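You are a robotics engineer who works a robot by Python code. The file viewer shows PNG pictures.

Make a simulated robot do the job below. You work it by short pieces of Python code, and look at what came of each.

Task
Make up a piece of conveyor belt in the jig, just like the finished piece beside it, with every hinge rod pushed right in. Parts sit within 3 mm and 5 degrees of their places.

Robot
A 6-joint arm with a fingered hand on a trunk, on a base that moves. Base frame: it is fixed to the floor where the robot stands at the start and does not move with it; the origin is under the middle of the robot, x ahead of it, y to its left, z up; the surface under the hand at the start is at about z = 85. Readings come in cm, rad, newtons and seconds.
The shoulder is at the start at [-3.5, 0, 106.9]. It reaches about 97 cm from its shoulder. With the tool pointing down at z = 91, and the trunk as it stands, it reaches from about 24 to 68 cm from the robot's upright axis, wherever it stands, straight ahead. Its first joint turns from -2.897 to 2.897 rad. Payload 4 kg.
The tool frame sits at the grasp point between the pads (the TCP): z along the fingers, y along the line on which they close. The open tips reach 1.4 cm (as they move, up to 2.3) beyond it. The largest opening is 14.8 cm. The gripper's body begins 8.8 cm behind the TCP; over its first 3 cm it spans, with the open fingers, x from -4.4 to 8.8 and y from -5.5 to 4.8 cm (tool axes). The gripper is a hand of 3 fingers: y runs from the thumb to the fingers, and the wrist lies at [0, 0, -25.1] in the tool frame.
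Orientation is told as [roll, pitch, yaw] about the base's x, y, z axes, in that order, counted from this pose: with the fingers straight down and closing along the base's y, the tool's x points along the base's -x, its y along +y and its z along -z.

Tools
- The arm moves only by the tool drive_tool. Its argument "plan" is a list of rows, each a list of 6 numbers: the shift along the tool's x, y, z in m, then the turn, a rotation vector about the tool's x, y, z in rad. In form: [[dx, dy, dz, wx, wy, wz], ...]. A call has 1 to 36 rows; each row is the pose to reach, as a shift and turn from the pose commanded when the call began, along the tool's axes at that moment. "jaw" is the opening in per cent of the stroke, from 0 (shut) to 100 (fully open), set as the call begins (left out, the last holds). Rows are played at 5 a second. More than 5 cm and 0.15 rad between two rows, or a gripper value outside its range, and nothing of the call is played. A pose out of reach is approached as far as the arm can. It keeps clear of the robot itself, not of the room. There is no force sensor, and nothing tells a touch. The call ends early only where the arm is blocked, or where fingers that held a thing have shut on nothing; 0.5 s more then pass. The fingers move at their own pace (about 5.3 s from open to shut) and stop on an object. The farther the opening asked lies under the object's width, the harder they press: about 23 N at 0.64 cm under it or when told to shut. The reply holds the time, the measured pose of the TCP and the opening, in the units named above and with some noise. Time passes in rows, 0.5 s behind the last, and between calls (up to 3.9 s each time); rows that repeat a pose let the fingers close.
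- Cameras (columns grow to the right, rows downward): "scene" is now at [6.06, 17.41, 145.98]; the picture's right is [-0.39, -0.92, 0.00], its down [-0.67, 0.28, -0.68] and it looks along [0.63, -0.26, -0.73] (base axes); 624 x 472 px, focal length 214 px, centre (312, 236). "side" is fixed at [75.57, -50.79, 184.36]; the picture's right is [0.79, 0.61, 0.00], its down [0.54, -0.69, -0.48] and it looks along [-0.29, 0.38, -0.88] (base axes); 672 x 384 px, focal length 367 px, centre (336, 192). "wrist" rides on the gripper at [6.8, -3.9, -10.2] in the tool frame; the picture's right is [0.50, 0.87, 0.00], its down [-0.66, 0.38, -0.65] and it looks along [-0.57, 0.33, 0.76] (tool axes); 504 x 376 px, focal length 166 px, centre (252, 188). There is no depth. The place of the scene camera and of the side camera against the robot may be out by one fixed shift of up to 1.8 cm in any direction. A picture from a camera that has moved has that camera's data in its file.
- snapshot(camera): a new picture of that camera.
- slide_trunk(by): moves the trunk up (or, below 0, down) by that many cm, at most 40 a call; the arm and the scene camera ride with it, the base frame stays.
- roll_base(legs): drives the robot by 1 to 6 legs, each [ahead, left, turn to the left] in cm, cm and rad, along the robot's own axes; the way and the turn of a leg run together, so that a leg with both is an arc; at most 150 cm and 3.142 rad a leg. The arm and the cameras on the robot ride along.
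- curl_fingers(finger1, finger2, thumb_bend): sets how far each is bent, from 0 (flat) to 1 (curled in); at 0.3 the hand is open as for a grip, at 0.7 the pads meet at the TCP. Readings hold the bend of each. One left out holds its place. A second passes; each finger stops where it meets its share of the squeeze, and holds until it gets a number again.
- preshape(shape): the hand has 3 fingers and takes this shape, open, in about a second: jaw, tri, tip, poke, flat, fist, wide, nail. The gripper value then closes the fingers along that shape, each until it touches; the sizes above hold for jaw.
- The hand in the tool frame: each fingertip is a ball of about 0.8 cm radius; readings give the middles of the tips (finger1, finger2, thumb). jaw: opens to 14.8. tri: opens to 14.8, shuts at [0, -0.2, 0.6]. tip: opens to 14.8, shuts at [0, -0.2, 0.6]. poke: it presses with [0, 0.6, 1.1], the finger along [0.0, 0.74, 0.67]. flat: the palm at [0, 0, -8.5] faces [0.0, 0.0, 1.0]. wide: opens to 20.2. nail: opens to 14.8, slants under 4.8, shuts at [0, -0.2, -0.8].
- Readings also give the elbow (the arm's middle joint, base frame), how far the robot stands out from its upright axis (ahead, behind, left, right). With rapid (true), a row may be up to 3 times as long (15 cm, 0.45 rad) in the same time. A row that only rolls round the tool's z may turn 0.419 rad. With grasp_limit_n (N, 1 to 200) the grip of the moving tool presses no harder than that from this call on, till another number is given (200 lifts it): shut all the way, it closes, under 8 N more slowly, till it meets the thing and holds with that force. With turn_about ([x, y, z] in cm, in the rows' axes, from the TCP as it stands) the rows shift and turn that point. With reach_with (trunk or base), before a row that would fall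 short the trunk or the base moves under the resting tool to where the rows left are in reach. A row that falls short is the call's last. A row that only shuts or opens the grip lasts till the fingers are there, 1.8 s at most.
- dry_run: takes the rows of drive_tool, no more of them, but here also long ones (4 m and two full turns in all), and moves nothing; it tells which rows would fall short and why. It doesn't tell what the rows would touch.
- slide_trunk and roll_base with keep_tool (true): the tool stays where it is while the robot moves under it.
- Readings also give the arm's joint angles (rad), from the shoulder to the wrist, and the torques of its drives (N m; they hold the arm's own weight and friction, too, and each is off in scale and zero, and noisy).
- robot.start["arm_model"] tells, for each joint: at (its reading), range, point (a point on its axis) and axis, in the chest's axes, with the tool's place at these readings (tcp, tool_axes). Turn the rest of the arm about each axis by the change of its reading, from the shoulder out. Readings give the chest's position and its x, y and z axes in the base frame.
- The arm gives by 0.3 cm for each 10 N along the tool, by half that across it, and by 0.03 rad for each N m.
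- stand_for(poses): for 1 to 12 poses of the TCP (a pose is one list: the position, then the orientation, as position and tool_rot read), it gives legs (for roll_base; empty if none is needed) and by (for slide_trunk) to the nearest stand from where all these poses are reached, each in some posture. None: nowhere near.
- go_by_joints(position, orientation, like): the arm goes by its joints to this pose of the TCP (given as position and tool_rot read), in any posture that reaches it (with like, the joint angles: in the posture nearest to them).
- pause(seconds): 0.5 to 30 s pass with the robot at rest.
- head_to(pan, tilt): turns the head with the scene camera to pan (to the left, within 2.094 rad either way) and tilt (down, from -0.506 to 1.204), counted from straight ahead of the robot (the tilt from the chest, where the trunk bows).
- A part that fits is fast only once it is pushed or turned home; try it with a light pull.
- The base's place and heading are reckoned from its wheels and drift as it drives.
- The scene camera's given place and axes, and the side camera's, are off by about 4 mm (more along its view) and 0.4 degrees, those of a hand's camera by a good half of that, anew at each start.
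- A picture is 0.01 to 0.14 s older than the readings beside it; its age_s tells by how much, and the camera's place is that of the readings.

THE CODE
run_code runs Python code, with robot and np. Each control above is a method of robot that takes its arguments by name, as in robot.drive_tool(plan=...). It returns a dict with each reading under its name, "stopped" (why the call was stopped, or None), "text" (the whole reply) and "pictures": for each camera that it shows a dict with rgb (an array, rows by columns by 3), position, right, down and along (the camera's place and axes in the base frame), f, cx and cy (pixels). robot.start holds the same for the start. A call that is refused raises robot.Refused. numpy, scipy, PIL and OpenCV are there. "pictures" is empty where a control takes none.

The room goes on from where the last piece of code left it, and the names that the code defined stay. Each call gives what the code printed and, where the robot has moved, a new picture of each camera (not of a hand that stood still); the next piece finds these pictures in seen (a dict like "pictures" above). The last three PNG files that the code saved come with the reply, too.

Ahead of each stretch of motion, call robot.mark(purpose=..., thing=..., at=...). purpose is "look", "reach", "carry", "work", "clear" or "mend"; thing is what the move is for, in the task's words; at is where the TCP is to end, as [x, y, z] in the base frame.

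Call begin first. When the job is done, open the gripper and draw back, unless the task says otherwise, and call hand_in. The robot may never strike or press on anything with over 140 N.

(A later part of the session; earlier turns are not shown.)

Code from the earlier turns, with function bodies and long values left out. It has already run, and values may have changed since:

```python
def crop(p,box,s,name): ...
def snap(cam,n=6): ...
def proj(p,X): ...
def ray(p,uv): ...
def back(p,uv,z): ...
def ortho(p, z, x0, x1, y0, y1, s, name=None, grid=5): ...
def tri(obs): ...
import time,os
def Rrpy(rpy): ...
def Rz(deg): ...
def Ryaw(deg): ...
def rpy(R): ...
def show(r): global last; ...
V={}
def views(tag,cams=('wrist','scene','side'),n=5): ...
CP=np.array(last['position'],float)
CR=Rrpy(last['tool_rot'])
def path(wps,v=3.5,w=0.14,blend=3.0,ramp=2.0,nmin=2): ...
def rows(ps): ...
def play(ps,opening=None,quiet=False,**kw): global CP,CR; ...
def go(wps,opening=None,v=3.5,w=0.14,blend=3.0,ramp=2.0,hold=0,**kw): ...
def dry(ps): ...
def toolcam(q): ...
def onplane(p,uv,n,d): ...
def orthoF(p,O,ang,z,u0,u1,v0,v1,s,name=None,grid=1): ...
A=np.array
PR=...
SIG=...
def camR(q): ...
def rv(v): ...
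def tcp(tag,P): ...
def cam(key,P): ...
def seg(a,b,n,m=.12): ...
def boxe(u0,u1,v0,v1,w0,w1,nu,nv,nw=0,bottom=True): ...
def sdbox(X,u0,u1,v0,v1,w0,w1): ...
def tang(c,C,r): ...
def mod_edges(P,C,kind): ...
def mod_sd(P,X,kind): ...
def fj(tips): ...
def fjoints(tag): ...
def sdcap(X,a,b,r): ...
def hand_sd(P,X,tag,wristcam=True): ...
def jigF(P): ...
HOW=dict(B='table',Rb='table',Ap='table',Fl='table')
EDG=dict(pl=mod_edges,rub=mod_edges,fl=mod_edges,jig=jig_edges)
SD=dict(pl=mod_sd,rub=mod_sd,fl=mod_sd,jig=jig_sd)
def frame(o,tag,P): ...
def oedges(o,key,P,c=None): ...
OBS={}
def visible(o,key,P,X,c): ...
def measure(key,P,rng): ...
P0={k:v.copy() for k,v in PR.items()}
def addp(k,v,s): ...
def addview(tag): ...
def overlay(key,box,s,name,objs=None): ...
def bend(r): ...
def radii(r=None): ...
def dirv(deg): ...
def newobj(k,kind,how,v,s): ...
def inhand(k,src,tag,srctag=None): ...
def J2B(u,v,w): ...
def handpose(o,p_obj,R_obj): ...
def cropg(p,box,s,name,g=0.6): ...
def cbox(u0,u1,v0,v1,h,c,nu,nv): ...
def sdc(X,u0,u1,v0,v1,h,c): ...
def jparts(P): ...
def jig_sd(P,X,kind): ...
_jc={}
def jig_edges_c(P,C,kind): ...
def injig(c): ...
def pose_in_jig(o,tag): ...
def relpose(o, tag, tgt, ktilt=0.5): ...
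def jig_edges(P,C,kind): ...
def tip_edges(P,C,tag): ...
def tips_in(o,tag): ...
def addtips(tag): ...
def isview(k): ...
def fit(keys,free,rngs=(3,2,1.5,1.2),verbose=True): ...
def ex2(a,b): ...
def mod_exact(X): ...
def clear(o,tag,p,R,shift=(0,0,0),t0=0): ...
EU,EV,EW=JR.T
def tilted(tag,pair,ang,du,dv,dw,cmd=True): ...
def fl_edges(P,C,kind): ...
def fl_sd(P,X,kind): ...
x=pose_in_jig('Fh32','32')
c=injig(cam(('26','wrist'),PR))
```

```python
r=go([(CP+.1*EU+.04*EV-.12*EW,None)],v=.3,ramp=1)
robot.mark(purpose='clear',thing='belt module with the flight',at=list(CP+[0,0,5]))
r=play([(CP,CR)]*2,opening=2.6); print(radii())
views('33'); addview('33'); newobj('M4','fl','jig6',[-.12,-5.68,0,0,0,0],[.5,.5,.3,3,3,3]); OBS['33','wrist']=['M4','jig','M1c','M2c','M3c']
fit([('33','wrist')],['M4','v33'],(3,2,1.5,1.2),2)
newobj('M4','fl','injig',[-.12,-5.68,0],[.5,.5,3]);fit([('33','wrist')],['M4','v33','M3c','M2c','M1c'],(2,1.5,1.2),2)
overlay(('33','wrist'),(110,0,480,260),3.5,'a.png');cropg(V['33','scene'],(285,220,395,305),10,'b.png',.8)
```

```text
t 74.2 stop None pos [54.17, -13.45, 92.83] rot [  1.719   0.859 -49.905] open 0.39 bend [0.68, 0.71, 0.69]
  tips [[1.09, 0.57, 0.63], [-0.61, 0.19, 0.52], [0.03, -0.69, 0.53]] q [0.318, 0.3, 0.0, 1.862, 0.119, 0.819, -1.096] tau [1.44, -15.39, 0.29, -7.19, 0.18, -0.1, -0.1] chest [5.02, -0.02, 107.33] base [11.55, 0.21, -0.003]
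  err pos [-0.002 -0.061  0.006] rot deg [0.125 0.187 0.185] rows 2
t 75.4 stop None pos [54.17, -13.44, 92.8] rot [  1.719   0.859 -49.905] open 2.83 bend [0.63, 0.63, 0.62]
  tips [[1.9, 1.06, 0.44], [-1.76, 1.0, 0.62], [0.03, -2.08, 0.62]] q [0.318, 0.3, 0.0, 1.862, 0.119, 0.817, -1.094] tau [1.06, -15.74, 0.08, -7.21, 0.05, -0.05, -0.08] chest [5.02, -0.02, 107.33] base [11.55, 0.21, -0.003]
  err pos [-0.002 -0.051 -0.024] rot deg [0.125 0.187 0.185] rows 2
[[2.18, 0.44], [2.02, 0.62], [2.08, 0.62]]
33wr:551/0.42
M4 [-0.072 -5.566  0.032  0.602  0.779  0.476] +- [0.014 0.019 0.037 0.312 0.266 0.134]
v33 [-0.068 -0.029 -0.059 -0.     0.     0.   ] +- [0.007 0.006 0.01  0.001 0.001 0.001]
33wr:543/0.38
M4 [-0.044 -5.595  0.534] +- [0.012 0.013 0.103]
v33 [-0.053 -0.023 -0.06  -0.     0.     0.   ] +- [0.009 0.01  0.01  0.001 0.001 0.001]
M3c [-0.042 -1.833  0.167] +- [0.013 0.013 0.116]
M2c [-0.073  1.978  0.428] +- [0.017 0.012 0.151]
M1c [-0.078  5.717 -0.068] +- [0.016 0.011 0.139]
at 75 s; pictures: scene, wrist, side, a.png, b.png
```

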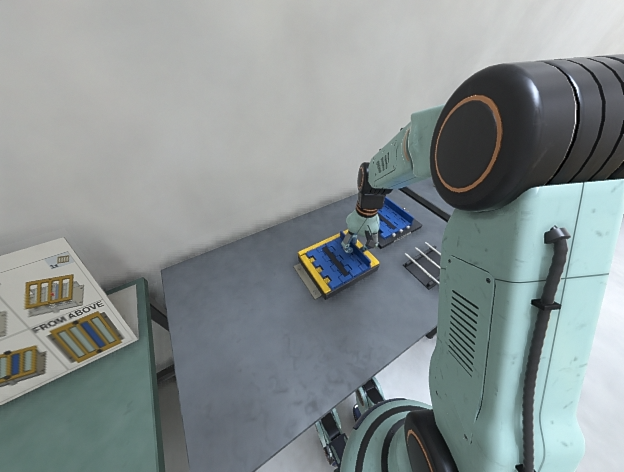

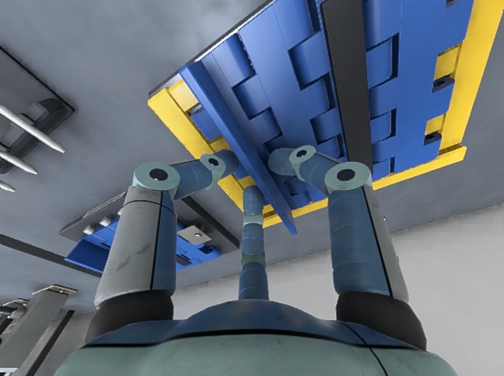

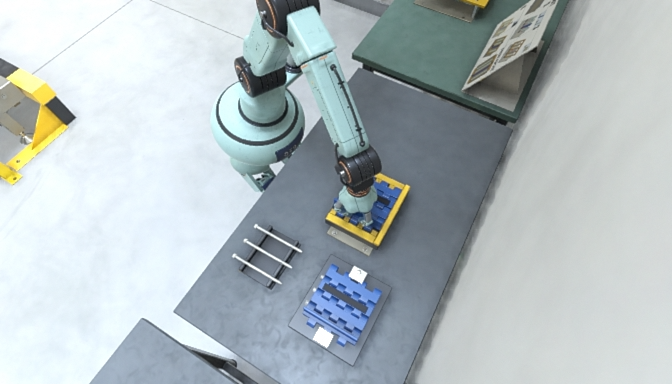

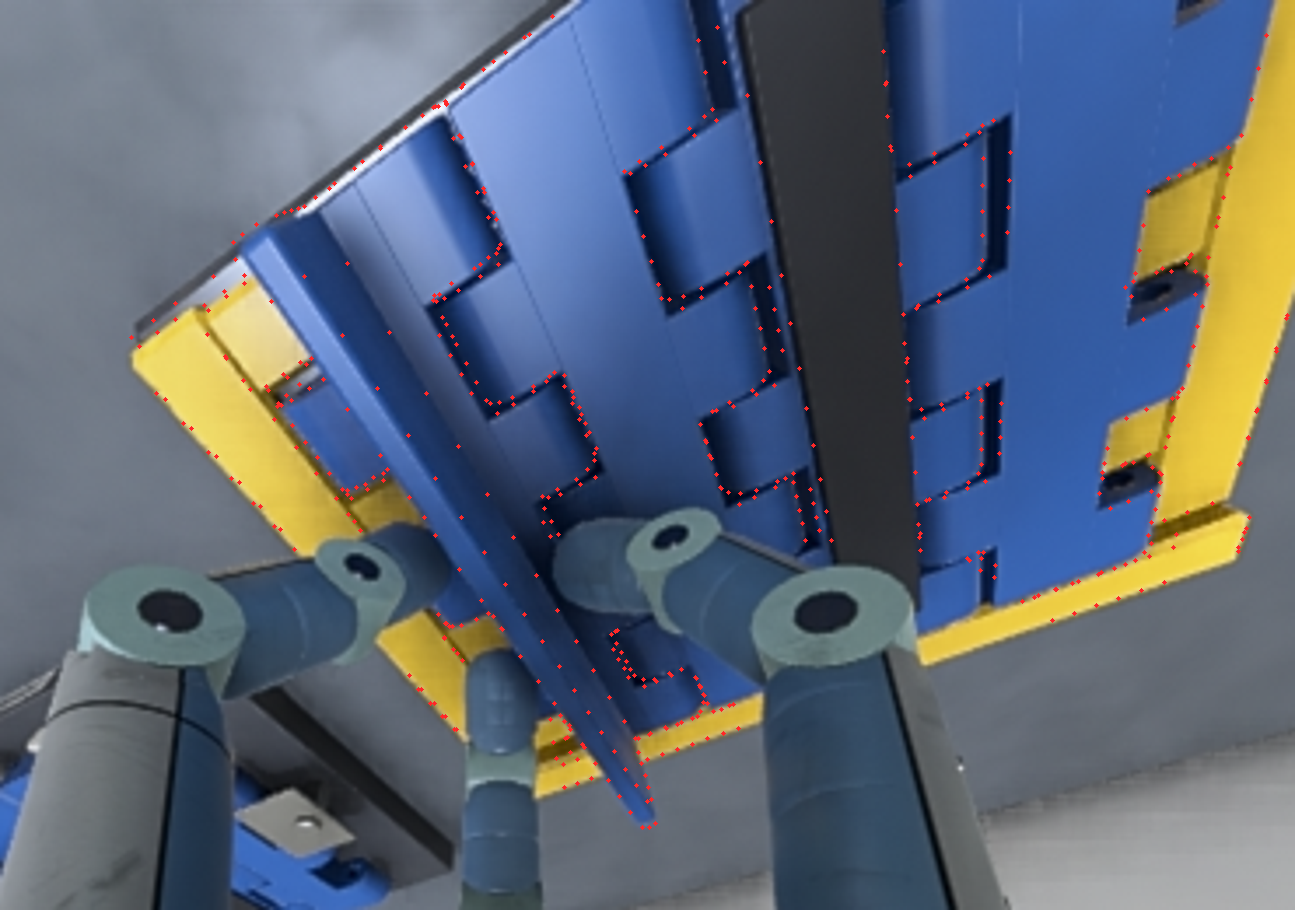

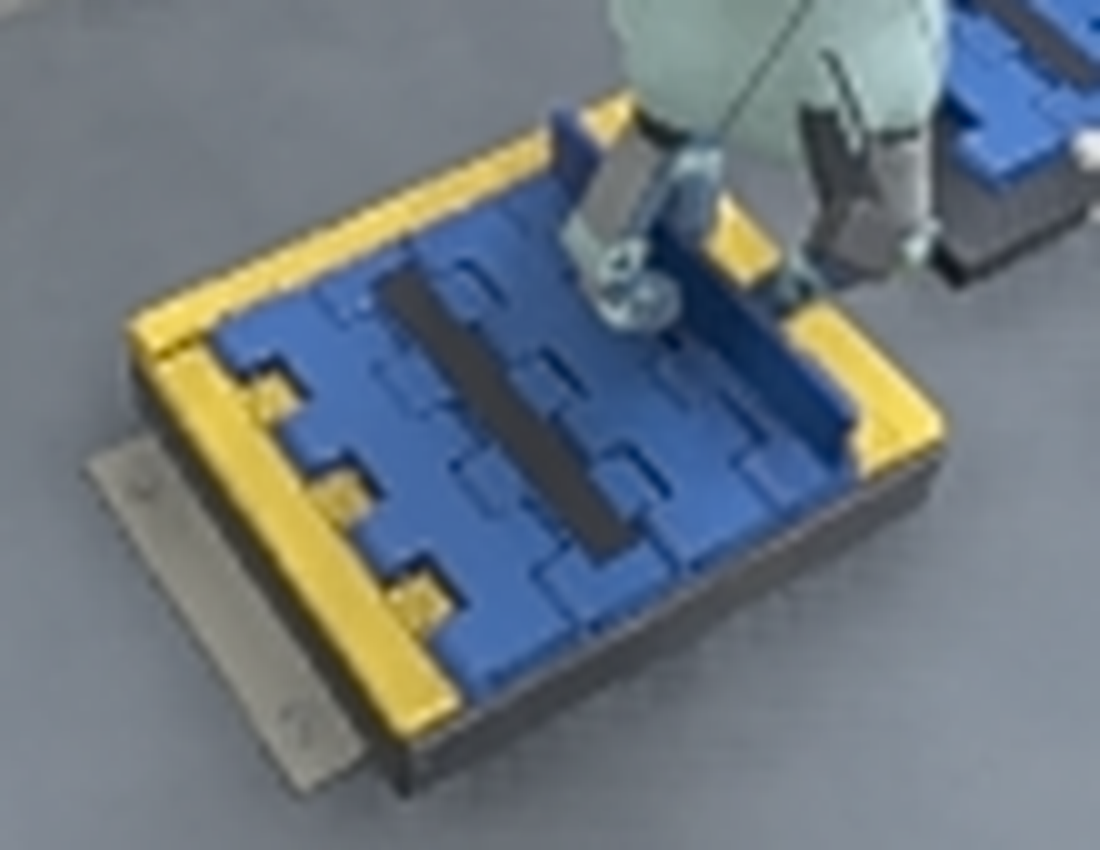

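```python
addp('rd',[.28,14.9,1.2,.1,.55,.7],[.05,.3,.4,.05,.08,.2])
def circ(u,r,n,v0=0,w0=0):
    an=np.arange(n)*2*np.pi/n; return np.c_[np.full(n,u),v0+r*np.cos(an),w0+r*np.sin(an),np.zeros(n),-np.sin(an),np.cos(an)]
def rod_edges(P,C,kind):
    r,L,lt,rt,rh,lh=P['rd']; E=[]
    for t,t2,th in zip(tang((0,0),C[1:],r),tang((0,0),C[1:],rt),tang((0,0),C[1:],rh)):
        E+=[seg((0,*t),(L-lt,*t),44,.01),seg((L-lt,*t),(L,*t2),5,.02),seg((-lh,*th),(0,*th),3,.15)]
    E+=[circ(0,rh,16),circ(-lh,rh,16)]
    for w in(-1,1):
        d=C[1:]/np.linalg.norm(C[1:]); E+=[A([[L,w*rt*d[0],w*rt*d[1],0,-d[1],d[0]]])]*2
    return np.vstack(E)
def rod_sd(P,X,kind):
    r,L,lt,rt,rh,lh=P['rd']; q=np.hypot(X[...,1],X[...,2]); u=X[...,0]
    return np.minimum(np.maximum(q-np.interp(u,[L-lt,L],[r,rt])+.01,np.abs(u-L/2)-L/2),np.maximum(q-rh,np.abs(u+lh/2)-lh/2))
EDG['rod']=rod_edges;SD['rod']=rod_sd
cs=injig(cam(('1','side'),PR)); c0=injig(cam(('0','scene'),PR))
sp=[((180,131),(412,260)),((128,205),(361,339)),((71,280),(311,418))]; cp_=[((1030,395),(901,284)),((1070,371),(940,263)),((1110,348),(976,243))]
for i in range(3):
    h,t=[tri([(cs,A(sp[i][j])/5+[220,200]),(c0,A(cp_[i][j])/4+[160,160])])[0] for j in(0,1)]; print(h,t)
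    newobj('r%d'%(i+1),'rod','jig6',[h[0]+.35,(h[1]+t[1])/2,(h[2]+t[2])/2,0,0,0],[.5,.5,.5,.001,1,2])
RS=['r1','r2','r3']; addview('27'); OBS['27','scene']=['jig','M1c','M2c','M3c']
ks=[('1','side'),('0','scene'),('1','scene'),('14','wrist'),('22','wrist'),('30','wrist'),('33','wrist')]
del OBS['27','scene']
for k in ks: OBS[k]=OBS[k]+RS
fit(ks,RS,(3,2,1.5),0);fit(ks,RS+['rd'],(1.5,1.2,1.2))
overlay(('30','wrist'),(0,60,110,190),8,'a.png');cropg(V['22','wrist'],(0,60,110,200),8,'b.png',.6);cropg(V['27','scene'],(395,235,475,300),13,'c.png',.6)
```

```text
[-23.87  -21.952  -1.347] [ -8.457 -21.935  -1.508]
[-23.827 -27.062  -1.45 ] [ -8.403 -27.1    -1.378]
[-23.917 -32.177  -1.396] [ -8.31  -32.039  -1.178]
1si:1742/0.29 0sc:1304/0.33 1sc:1560/0.29 14wr:573/0.38 22wr:537/0.44 30wr:659/0.42 33wr:606/0.40
r1 [-23.484 -21.899  -1.394  -0.     -0.271  -0.1  ] +- [0.062 0.124 0.1   0.001 0.48  0.626]
r2 [-23.493 -27.071  -1.443  -0.     -0.407   0.015] +- [0.062 0.127 0.104 0.001 0.47  0.703]
r3 [-23.499 -32.062  -1.483  -0.     -0.485  -0.087] +- [0.063 0.132 0.132 0.001 0.568 0.807]
rd [ 0.26  15.177  1.026  0.081  0.516  0.797] +- [0.006 0.061 0.1   0.016 0.063 0.077]
at 75 s; pictures: a.png, b.png, c.png
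```

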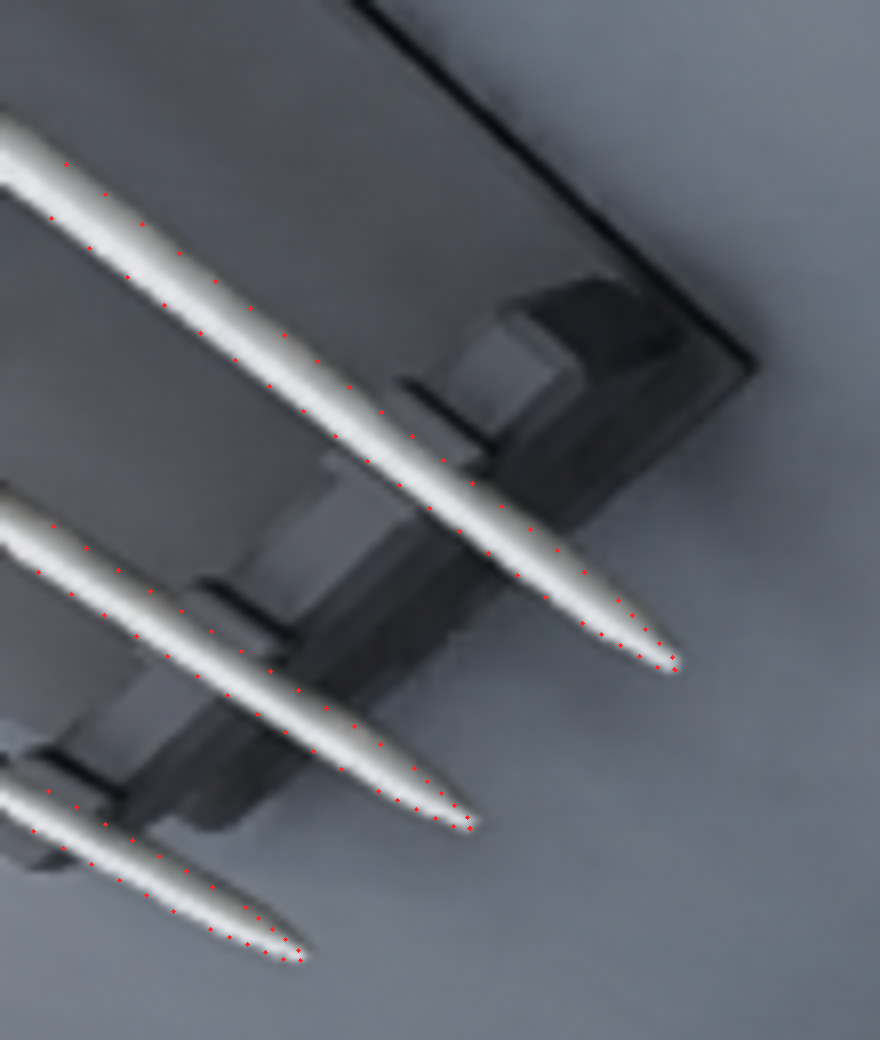

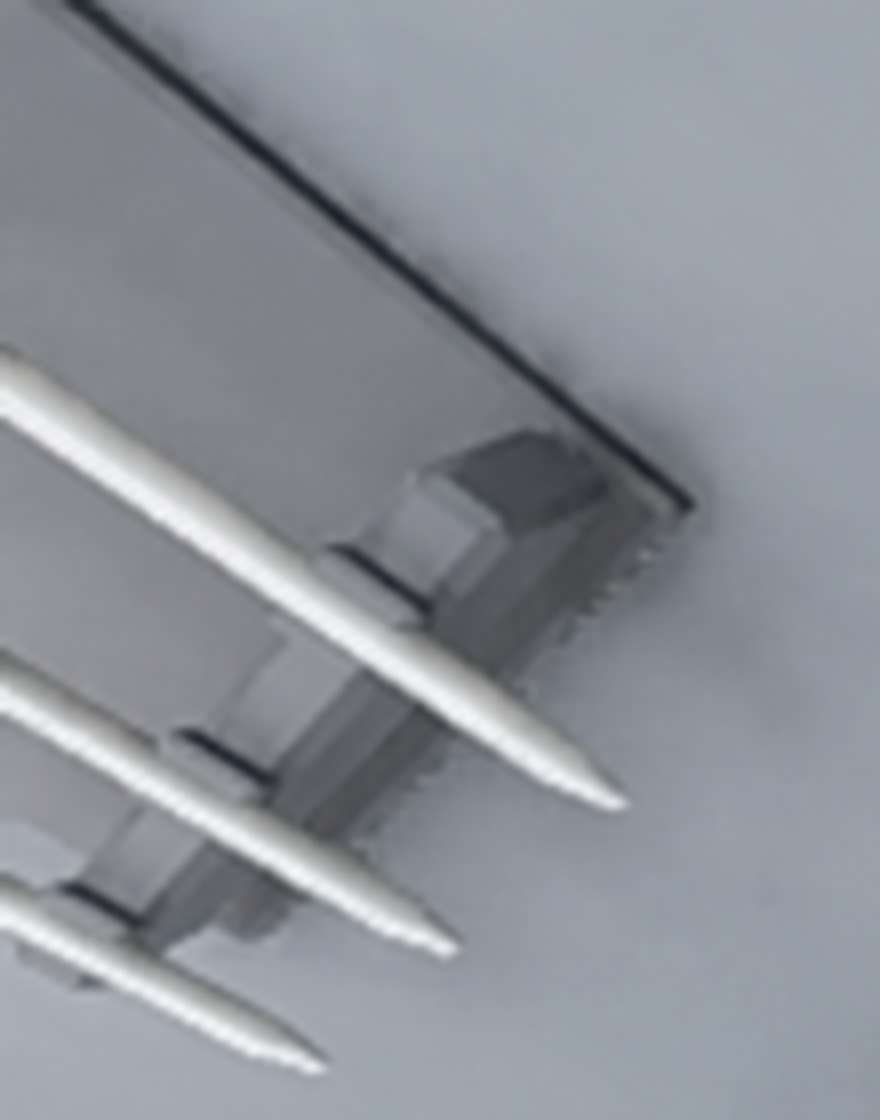

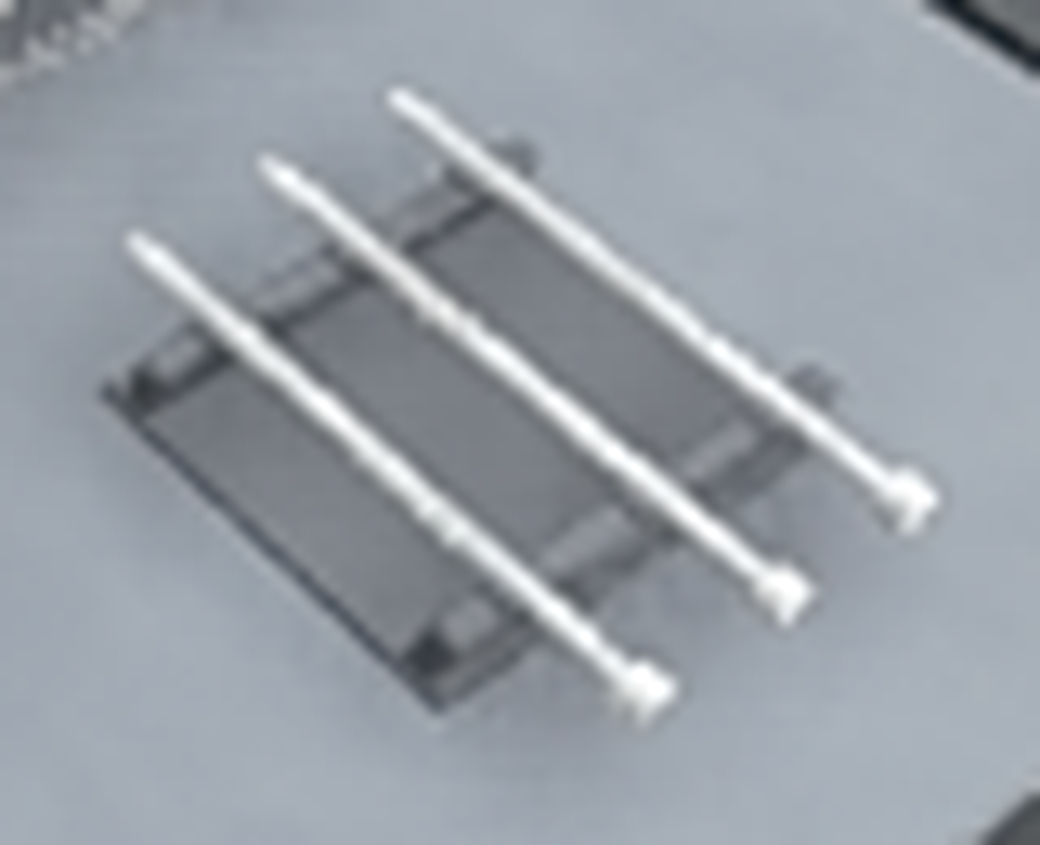

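```python
PR['jd'][[0,5,8,12]]=[-7.58,6.92,1.85,.16];P0['jd']=PR['jd'].copy();SIG['jd']=[.02,.1,.1,.1,.1,.02,.1,.1,.02,.02,.1,.05,.005,.1,.1]
PR['fl']=A([7.53,.3,3.05]);P0['fl']=PR['fl'].copy();SIG['fl']=[.02,.01,.05]
keys=[k for k in OBS if k[0] not in('15','16','23','31','32','29','30','10')]
fr=['zt','scene','side','odo','wrist','tipr','md','rub','fl','jd','rd','jig']+sorted({o for k in keys for o in OBS[k] if o in HOW})+sorted({'v'+k[0] for k in keys if k[1]=='wrist'})+sorted({'s'+k[0] for k in keys if k[1]=='scene'})+['t'+k[0] for k in keys if 'tips' in OBS[k]]
t0=time.time(); fit(keys,fr,(1.5,1.2,1.2)); print(time.time()-t0)
```

```text
0wr:846/0.31 1wr:981/0.31 2wr:388/0.35 0sc:1308/0.37 1sc:1569/0.31 1si:1750/0.30 2sc:154/0.28 3wr:306/0.39 3si:1357/0.28 3sc:192/0.20 4wr:299/0.32 5wr:194/0.32 7wr:260/0.28 8wr:339/0.34 9wr:300/0.38 11wr:340/0.42 11si:966/0.32 13wr:279/0.34 14wr:587/0.33 17wr:489/0.33 18wr:454/0.34 19wr:296/0.40 21wr:206/0.37 22wr:577/0.38 24wr:479/0.35 25wr:482/0.36 26wr:515/0.30 27wr:204/0.44 33wr:624/0.37
zt [85.029] +- [0.034]
scene [ 0.019 -0.489  0.809 -0.005  0.002 -0.004] +- [0.161 0.165 0.075 0.002 0.002 0.001]
side [ 0.186  0.485 -0.714 -0.001 -0.001 -0.004] +- [0.224 0.224 0.127 0.002 0.002 0.001]
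odo [-0.168  0.073 -0.001] +- [0.051 0.076 0.001]
wrist [-0.054 -0.068  0.372  0.001 -0.004  0.001] +- [0.012 0.019 0.03  0.    0.    0.   ]
tipr [0.852] +- [0.01]
md [15.101  3.875  1.48   1.027  2.048] +- [0.011 0.01  0.007 0.002 0.003]
rub [6.381 0.92  0.202] +- [0.008 0.004 0.011]
fl [7.52  0.295 3.041] +- [0.01  0.007 0.024]
jd [-7.532  7.681  9.271 10.539  8.485  6.931  0.638  1.225  1.84   2.174  0.707  0.192  0.163 -7.709 10.7  ] +- [0.009 0.01  0.012 0.007 0.007 0.009 0.006 0.006 0.01  0.003 0.009 0.003 0.004 0.008 0.1  ]
rd [ 0.262 15.136  0.842  0.077  0.523  0.823] +- [0.007 0.074 0.093 0.021 0.061 0.08 ]
jig [53.193 -7.428 89.138  8.368] +- [0.015 0.012 0.033 0.036]
Ah [ 0.08   0.916 -1.741  1.596 -0.691  0.246] +- [0.015 0.017 0.038 0.532 0.186 0.106]
Ah22 [ 0.067  0.824 -1.768  0.322 -0.418 -0.852] +- [0.015 0.017 0.038 0.583 0.169 0.097]
Ap [ 75.458 -14.008 204.516] +- [0.022 0.02  0.095]
B [54.221 25.335 24.704] +- [0.02  0.019 0.104]
B2 [46.655 19.099 22.463] +- [0.019 0.018 0.08 ]
Bh [-0.063  0.745 -1.753 -0.72   0.519  0.514] +- [0.018 0.035 0.049 0.641 0.455 0.303]
Bh8 [-0.058  0.727 -1.718  0.774 -0.43   0.914] +- [0.019 0.034 0.049 0.648 0.558 0.362]
Bh9 [-0.068  0.709 -1.715 -0.388 -0.306  0.084] +- [0.021 0.043 0.059 0.807 0.562 0.368]
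Fl [ 67.544  34.324 201.409] +- [0.021 0.02  0.099]
M1 [-0.045  5.521 -0.742] +- [0.014 0.013 0.139]
M1b [-0.047  5.67  -0.66 ] +- [0.014 0.014 0.148]
M1c [-0.048  5.745 -0.069] +- [0.009 0.007 0.054]
M2b [-0.085 -0.081 -0.397] +- [0.012 0.013 0.107]
M2c [-0.064  2.027 -0.033] +- [0.008 0.006 0.054]
M3 [-0.112 -4.035 -0.417] +- [0.011 0.011 0.097]
M3b [-0.097 -3.934  0.195] +- [0.011 0.012 0.107]
M3c [-0.029 -1.83   0.164] +- [0.01  0.009 0.087]
M4 [-0.059 -5.601  0.47 ] +- [0.013 0.012 0.103]
Rb [ 72.215   5.5   204.804] +- [0.017 0.018 0.083]
Rh [-0.017  0.872 -1.603 -0.152  0.222  0.25 ] +- [0.014 0.016 0.037 0.496 0.172 0.094]
Rh14 [-0.027  0.855 -1.618  1.432 -0.062 -0.299] +- [0.015 0.016 0.038 0.497 0.182 0.095]
r1 [-23.462 -21.955  -1.373  -0.     -0.047  -0.195] +- [0.075 0.124 0.098 0.001 0.502 0.683]
r2 [-23.463 -27.067  -1.388  -0.     -0.149  -0.189] +- [0.075 0.13  0.114 0.001 0.549 0.763]
r3 [-23.477 -32.076  -1.426  -0.     -0.226  -0.348] +- [0.076 0.137 0.136 0.001 0.596 0.857]
40.60294437408447
at 75 s; pictures: none, as the robot has not moved
```

```python
PR['md']=A([15.11,3.845,1.49,1.03,2.05]);PR['rub']=A([6.39,.915,.26])
r=go([(CP+[0,0,6],None)],v=2.5,ramp=1.5)
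views('34',('wrist',)); addview('34')
p0=A(last['position']);R0_=Rrpy(last['tool_rot'])
robot.mark(purpose='reach',thing='first hinge rod',at=list(J2B(-17.3,-21.6,-.8)))
r=robot.roll_base(legs=[[-13,0,0]]); show(r)
CP=CP+A(r['position'])-p0; CR=Rrpy(r['tool_rot'])@R0_.T@CR
views('35'); addview('35')
MS=['M1c','M2c','M3c','M4']
OLD={k:v.copy() for k,v in PR.items()}
sideJ=injig(cam(('33','side'),PR))   # the side camera is fixed against the jig
_cam=cam
def cam(key,P):
    if key[1]=='side' and int(key[0])>=35:
        p,R=jigF(P); c=dict(sideJ); c['rgb']=V[key]['rgb']; c['position']=p+R@sideJ['position']
        for k in('right','down','along'): c[k]=R@sideJ[k]
        return c
    return _cam(key,P)
OBS['35','wrist']=['jig']+MS+RS
fit([('35','wrist')],['jig','v35'],(4,3,2,1.5),2)
overlay(('35','wrist'),(0,0,504,300),2.6,'a.png');cropg(V['35','wrist'],(170,130,400,270),5.5,'b.png',.7)
```

```text
t 76.6 stop None pos [54.05, -13.51, 98.81] rot [  1.719   0.802 -49.905] open 2.81 bend [0.63, 0.63, 0.62]
  tips [[1.9, 1.06, 0.44], [-1.76, 1.0, 0.62], [-0.01, -2.06, 0.49]] q [0.325, 0.211, 0.0, 1.803, 0.106, 0.965, -1.082] tau [1.53, -14.68, 0.22, -7.82, 0.11, 0.03, -0.1] chest [5.03, -0.03, 107.33] base [11.55, 0.21, -0.003]
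  err pos [-0.122 -0.121 -0.014] rot deg [0.081 0.15  0.185] rows 4
t 78.1 stop None pos [41.1, -13.35, 98.76] rot [  1.776   0.745 -49.618] open 2.81 bend [0.63, 0.63, 0.62]
  tips [[1.9, 1.06, 0.44], [-1.76, 1.0, 0.62], [-0.01, -2.06, 0.49]] q [0.325, 0.211, 0.0, 1.801, 0.106, 0.965, -1.08] tau [0.92, -14.53, 0.21, -7.38, 0.1, -0.13, -0.11] chest [-7.88, -0.08, 107.38] base [-1.28, -0.37, 0.004]
35wr:668/0.52
jig [53.12  -7.432 89.078  8.619] +- [0.04  0.039 0.037 0.057]
v35 [-0.     0.    -0.012  0.     0.    -0.   ] +- [0.035 0.035 0.034 0.001 0.001 0.001]
at 78 s; pictures: scene, wrist, side, a.png, b.png
```

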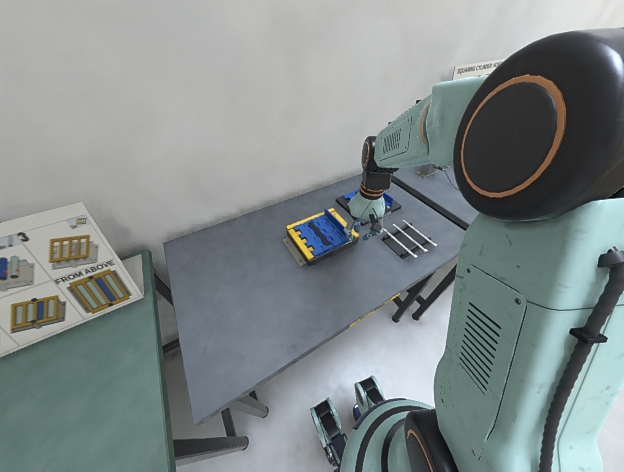

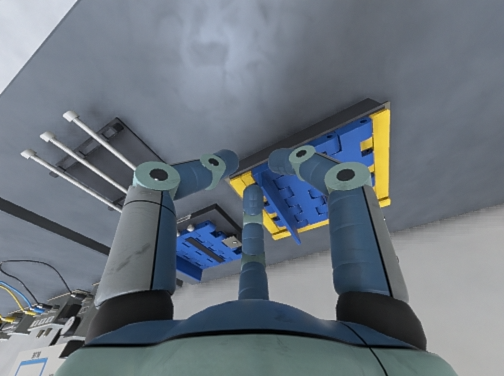

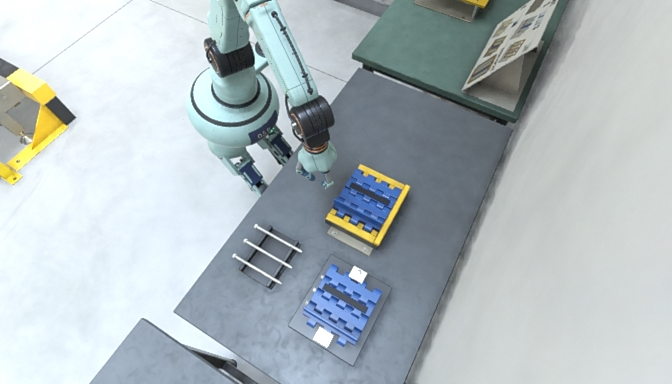

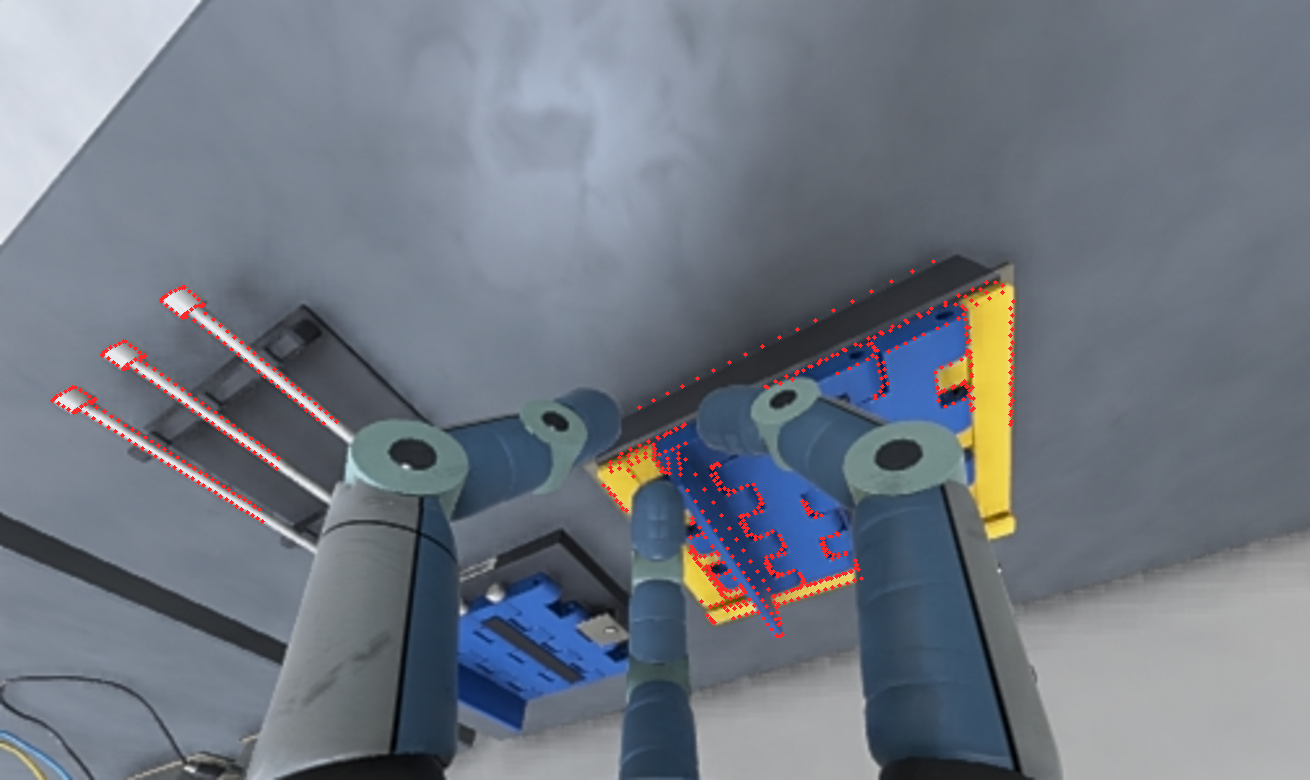

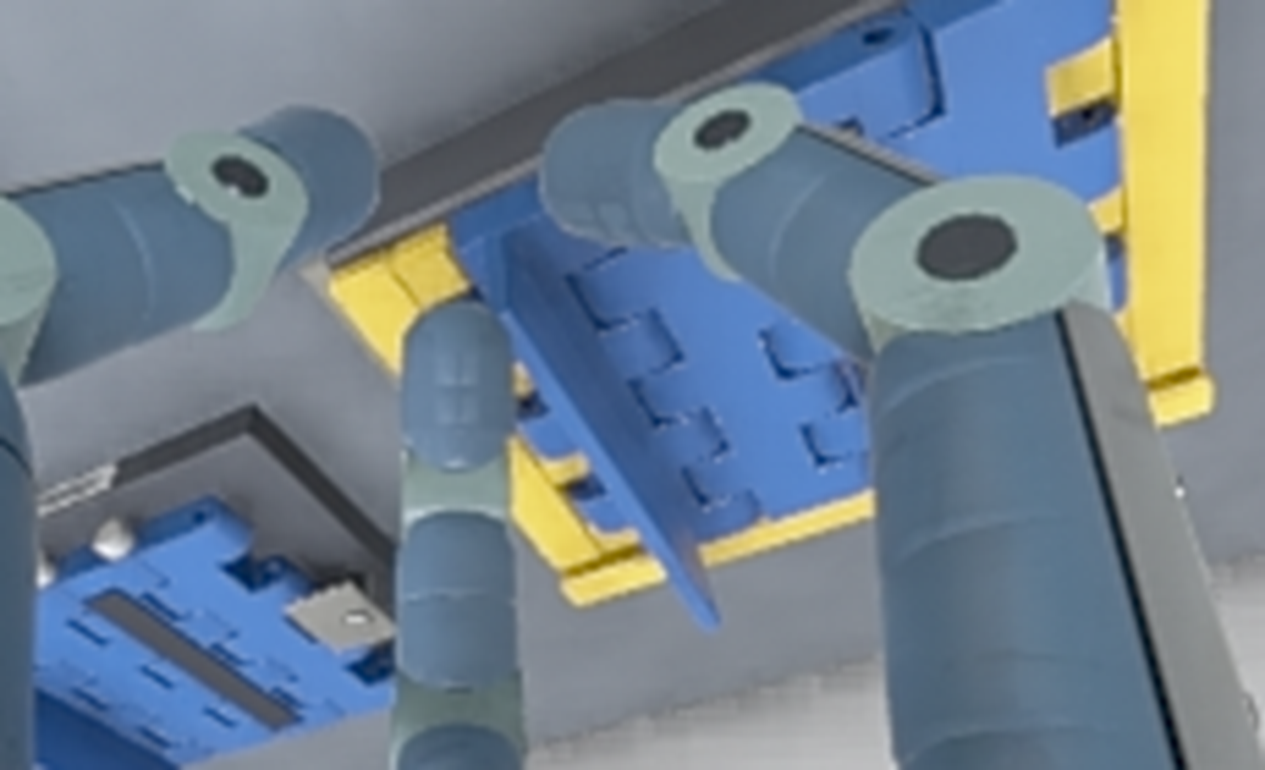

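```python
def jig_edges(P,C,kind):
    b0=P['jd'][13]; E=[seg((b0,-10.3,0),(b0,10.3,0),36,.03)]
    for a,nu,nv in jparts(P): E+=cbox(*a,nu,nv)
    return np.vstack(E)
_jc.clear(); P0['jig']=OLD['jig'].copy(); SIG['jig']=[.3,.3,.02,.4]
OBS['35','side']=RS+['jig']+MS
fit([('35','wrist'),('35','side')],['jig','v35']+RS+['rd'],(2,1.5,1.2),2)
c=injig(cam(('35','wrist'),PR)); print(back(c,A([[268,345],[285,360],[205,392],[222,408]])/2.6,-1.45))
JR=jigF(PR)[1]; EU,EV,EW=JR.T; YJ=PR['jig'][3]
GU=6.3
def rodgrip(o,dz): p,R=frame(o,'35',PR); return p+R@A([GU,.35,0])+[0,0,.58+dz]
robot.mark(purpose='reach',thing='first hinge rod',at=list(rodgrip('r1',0)))
r=go([(rodgrip('r1',6),Ryaw(YJ)),(rodgrip('r1',2.2),None)],v=3,blend=2,hold=1,opening=2.2)
views('36'); addview('36'); addtips('36'); OBS['36','wrist']=RS+['tips','jig']+MS
fit([('36','wrist')],['v36','t36'],(3,2,1.5),2)
fit([('35','wrist'),('35','side'),('36','wrist')],['jig','v35','v36','t36']+RS+['rd'],(2,1.5,1.2),2); print(tips_in('r1','36'))
overlay(('36','wrist'),(0,0,504,300),2.6,'a.png');cropg(V['36','wrist'],(170,30,360,250),4.5,'b.png',.7)
```

```text
35wr:664/0.37 35si:1474/0.41
jig [53.068 -7.444 89.137  8.477] +- [0.042 0.039 0.018 0.103]
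v35 [ 0.002  0.     0.004 -0.    -0.    -0.   ] +- [0.035 0.035 0.024 0.001 0.001 0.001]
r1 [-23.438 -21.958  -1.325   0.     -0.022   0.375] +- [0.071 0.144 0.142 0.001 0.745 0.799]
r2 [-23.437 -27.111  -1.333  -0.     -0.021   0.038] +- [0.071 0.145 0.118 0.001 0.685 0.878]
r3 [-23.446 -32.081  -1.32   -0.      0.054  -0.203] +- [0.075 0.161 0.112 0.001 0.626 0.944]
rd [ 0.196 14.985  1.195  0.1    0.48   0.714] +- [0.008 0.107 0.399 0.049 0.021 0.045]
[[-20.772 -20.701  -1.45 ]
 [-19.914 -20.728  -1.45 ]
 [-20.805 -25.909  -1.45 ]
 [-19.85  -26.137  -1.45 ]]
t 80.9 stop None pos [39.36, -31.47, 90.55] rot [0.    0.516 8.709] open 2.16 bend [0.64, 0.64, 0.64]
  tips [[1.57, 0.95, 0.55], [-1.65, 0.96, 0.59], [-0.01, -1.86, 0.56]] q [0.642, 0.496, 0.0, 1.634, 0.124, 0.887, -2.436] tau [2.73, -18.75, 0.3, -7.7, 0.02, 0.03, -0.09] chest [-7.86, -0.07, 107.39] base [-1.26, 0.15, 0.005]
  err pos [ 0.066 -0.168 -0.045] rot deg [-0.077  0.51   0.232] rows 12
36wr:402/0.60
v36 [-0.086  0.071 -0.001  0.     0.     0.   ] +- [0.008 0.006 0.01  0.001 0.001 0.001]
t36 [ 0.115 -0.006  0.056 -0.016 -0.027 -0.003  0.066 -0.088  0.056] +- [0.032 0.027 0.052 0.047 0.029 0.051 0.033 0.027 0.053]
35wr:645/0.38 35si:1475/0.40 36wr:396/0.43
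jig [53.127 -7.466 89.132  8.564] +- [0.033 0.032 0.017 0.09 ]
v35 [ 0.039 -0.021  0.014 -0.    -0.     0.   ] +- [0.027 0.03  0.023 0.001 0.001 0.001]
v36 [-0.038  0.021  0.003  0.     0.     0.   ] +- [0.027 0.03  0.022 0.001 0.001 0.001]
t36 [ 0.107  0.004  0.052 -0.015 -0.024 -0.003  0.05  -0.053  0.039] +- [0.033 0.028 0.052 0.047 0.029 0.051 0.036 0.034 0.054]
r1 [-23.379 -21.905  -1.341   0.     -0.369   0.277] +- [0.04  0.039 0.039 0.001 0.276 0.155]
r2 [-23.398 -27.04   -1.345  -0.     -0.186  -0.254] +- [0.046 0.044 0.051 0.001 0.426 0.18 ]
r3 [-23.412 -32.081  -1.379  -0.     -0.233  -0.054] +- [0.055 0.064 0.069 0.001 0.424 0.274]
rd [ 0.237 14.995  1.018  0.113  0.52   0.807] +- [0.005 0.081 0.297 0.04  0.014 0.012]
[[ 4.4    1.238  2.171]
 [ 7.743  1.215  2.133]
 [ 6.034 -1.631  2.147]]
at 81 s; pictures: scene, wrist, side, a.png, b.png
```

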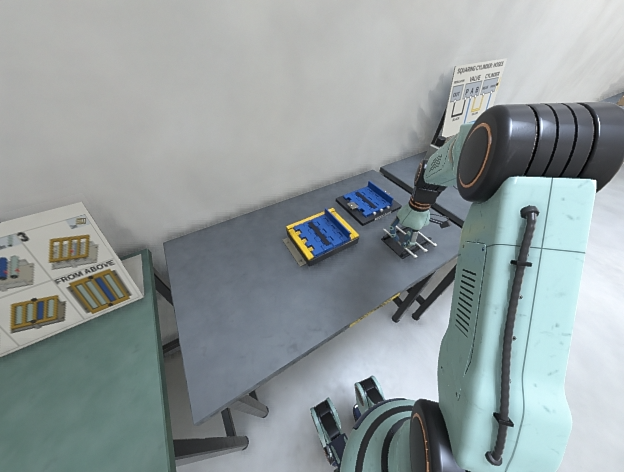

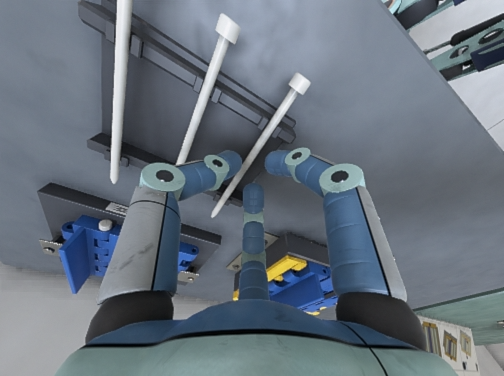

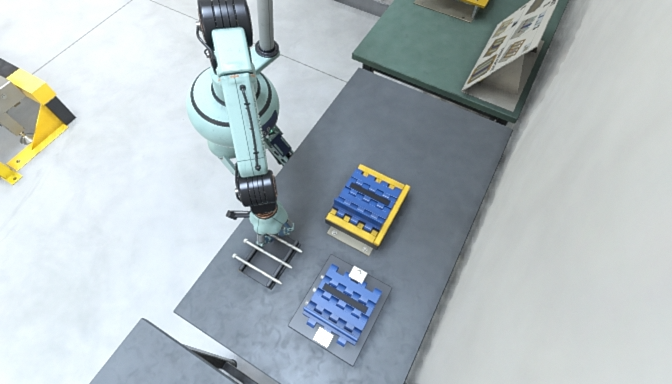

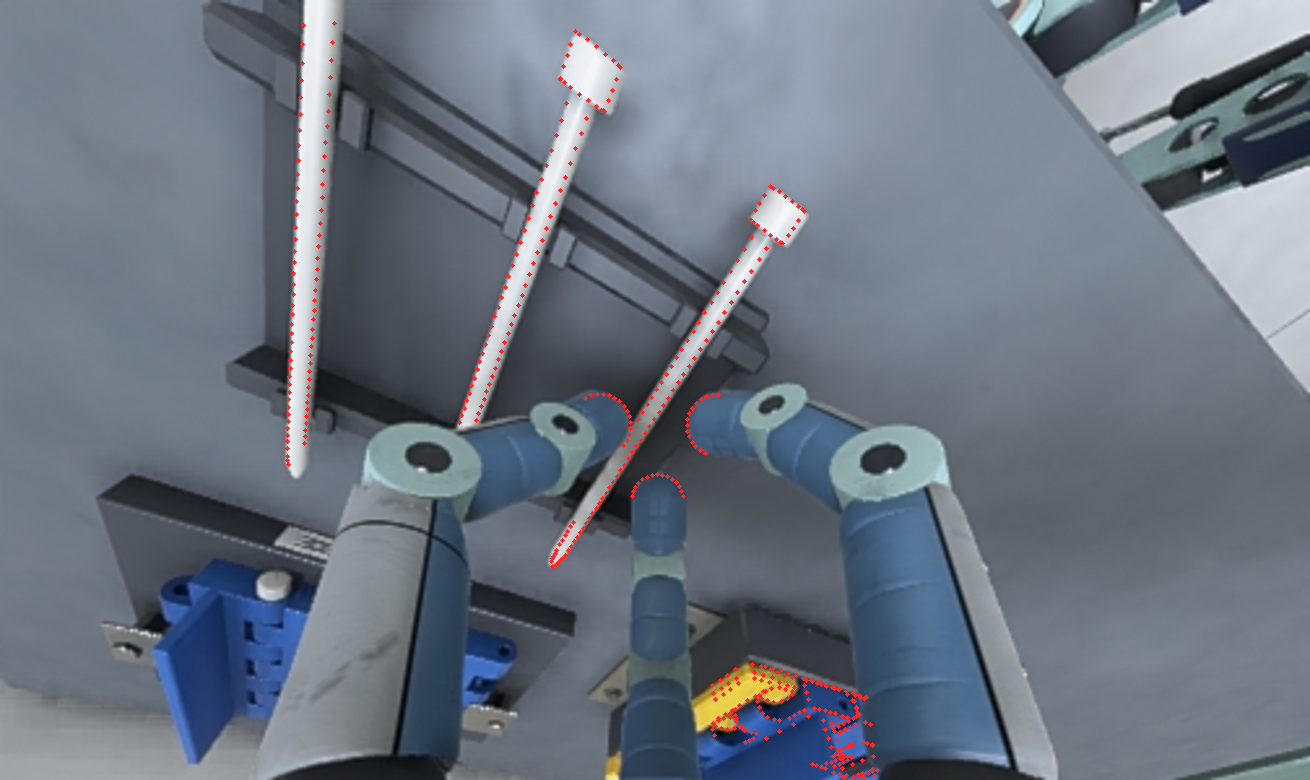

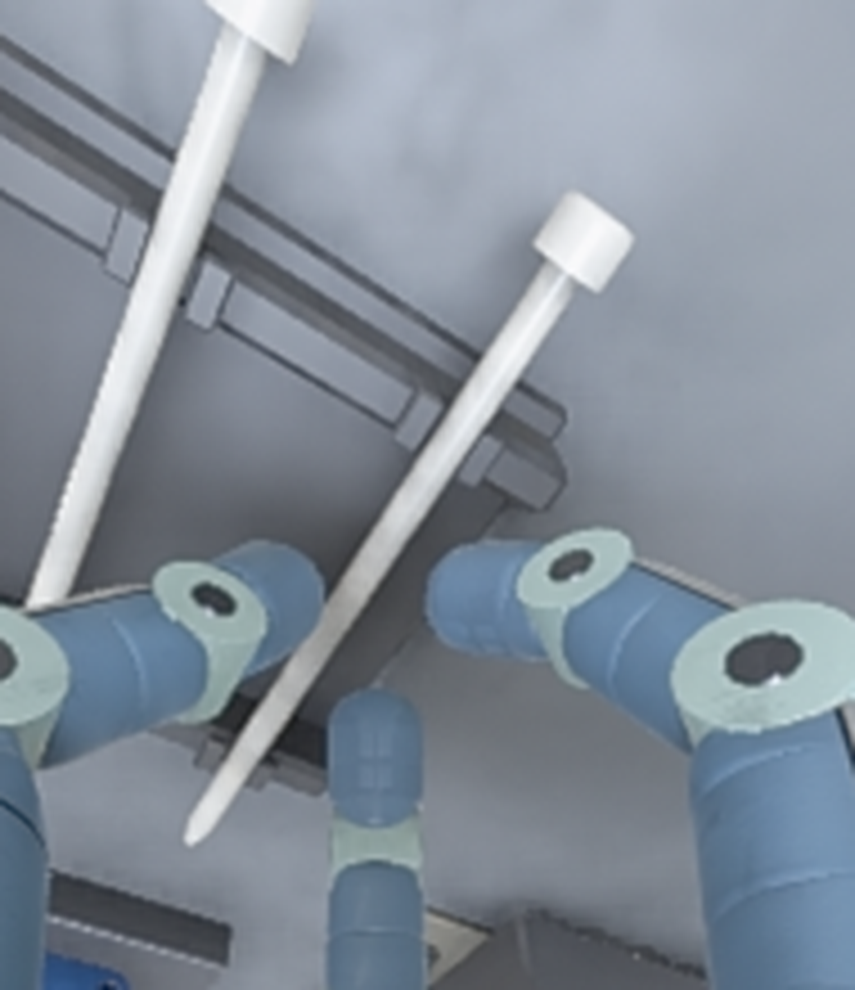

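```python
JR=jigF(PR)[1]; EU,EV,EW=JR.T; YJ=PR['jig'][3]
d=.55*EU+.13*EV
r=go([(CP+d+[0,0,-.7],None),(CP+d+[0,0,-2.15],None)],v=1,blend=.3,grasp_limit_n=10)
views('37',('wrist',)); addview('37'); OBS['37','wrist']=RS+['jig']+MS
fit([('37','wrist')],['v37'],(3,2,1.5),2); ti=tips_in('r1','37'); print(ti)
assert abs(ti[:,2].mean())<.15
r=play([(CP,CR)]*2,opening=0,grasp_limit_n=10); print(radii())
views('38',('wrist',)); addview('38'); OBS['38','wrist']=RS[1:]+['jig']+MS; fit([('38','wrist')],['v38'],(3,2,1.5),0)
def rodhand(k,src,tag): inhand(k,src,tag); SIG[k]=[.5,.3,.15,.001,3,3]
rodhand('h1','r1','38'); OBS['38','wrist']+=['h1']; fit([('38','wrist')],['h1'],(4,3,2,1.5)); print(tips_in('h1','38'),pose_in_jig('h1','38'))
overlay(('38','wrist'),(150,30,360,250),4.5,'a.png')
```

```text
t 82.3 stop None pos [39.73, -31.19, 88.45] rot [0.    0.516 8.709] open 2.16 bend [0.64, 0.64, 0.64]
  tips [[1.57, 0.95, 0.55], [-1.65, 0.96, 0.59], [-0.01, -1.86, 0.56]] q [0.628, 0.534, 0.0, 1.63, 0.126, 0.848, -2.426] tau [2.19, -18.29, 0.15, -7.34, -0.06, 0.0, -0.01] chest [-7.86, -0.08, 107.39] base [-1.26, 0.15, 0.005]
  err pos [-0.089 -0.098  0.005] rot deg [-0.077  0.51   0.232] rows 5
37wr:326/0.64
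v37 [ 0.054 -0.006  0.006  0.    -0.    -0.   ] +- [0.006 0.005 0.008 0.001 0.001 0.001]
[[ 5.141  1.365  0.115]
 [ 8.36   1.371  0.026]
 [ 6.717 -1.447  0.081]]
t 83.9 stop None pos [39.73, -31.2, 88.46] rot [0.    0.516 8.709] open 0.56 bend [0.7, 0.7, 0.67]
  tips [[0.55, 0.52, 0.51], [-0.63, 0.49, 0.49], [0.0, -1.17, 0.53]] q [0.628, 0.534, 0.0, 1.63, 0.126, 0.848, -2.426] tau [2.22, -18.47, 0.32, -7.11, 0.03, -0.01, -0.1] chest [-7.86, -0.08, 107.39] base [-1.26, 0.15, 0.005]
  err pos [-0.089 -0.108  0.015] rot deg [-0.077  0.51   0.232] rows 2
[[0.76, 0.51], [0.8, 0.49], [1.17, 0.53]]
38wr:270/0.53
h1 [-6.718 -0.403 -0.568 -0.     0.247 -0.494] +- [0.008 0.034 0.108 0.001 0.463 0.163]
[[ 6.153  0.977  0.093]
 [ 7.333  0.955  0.1  ]
 [ 6.715 -0.709  0.067]] [-23.375 -21.905  -1.266   0.001  -0.122  -0.217]
at 84 s; pictures: scene, wrist, side, a.png
```

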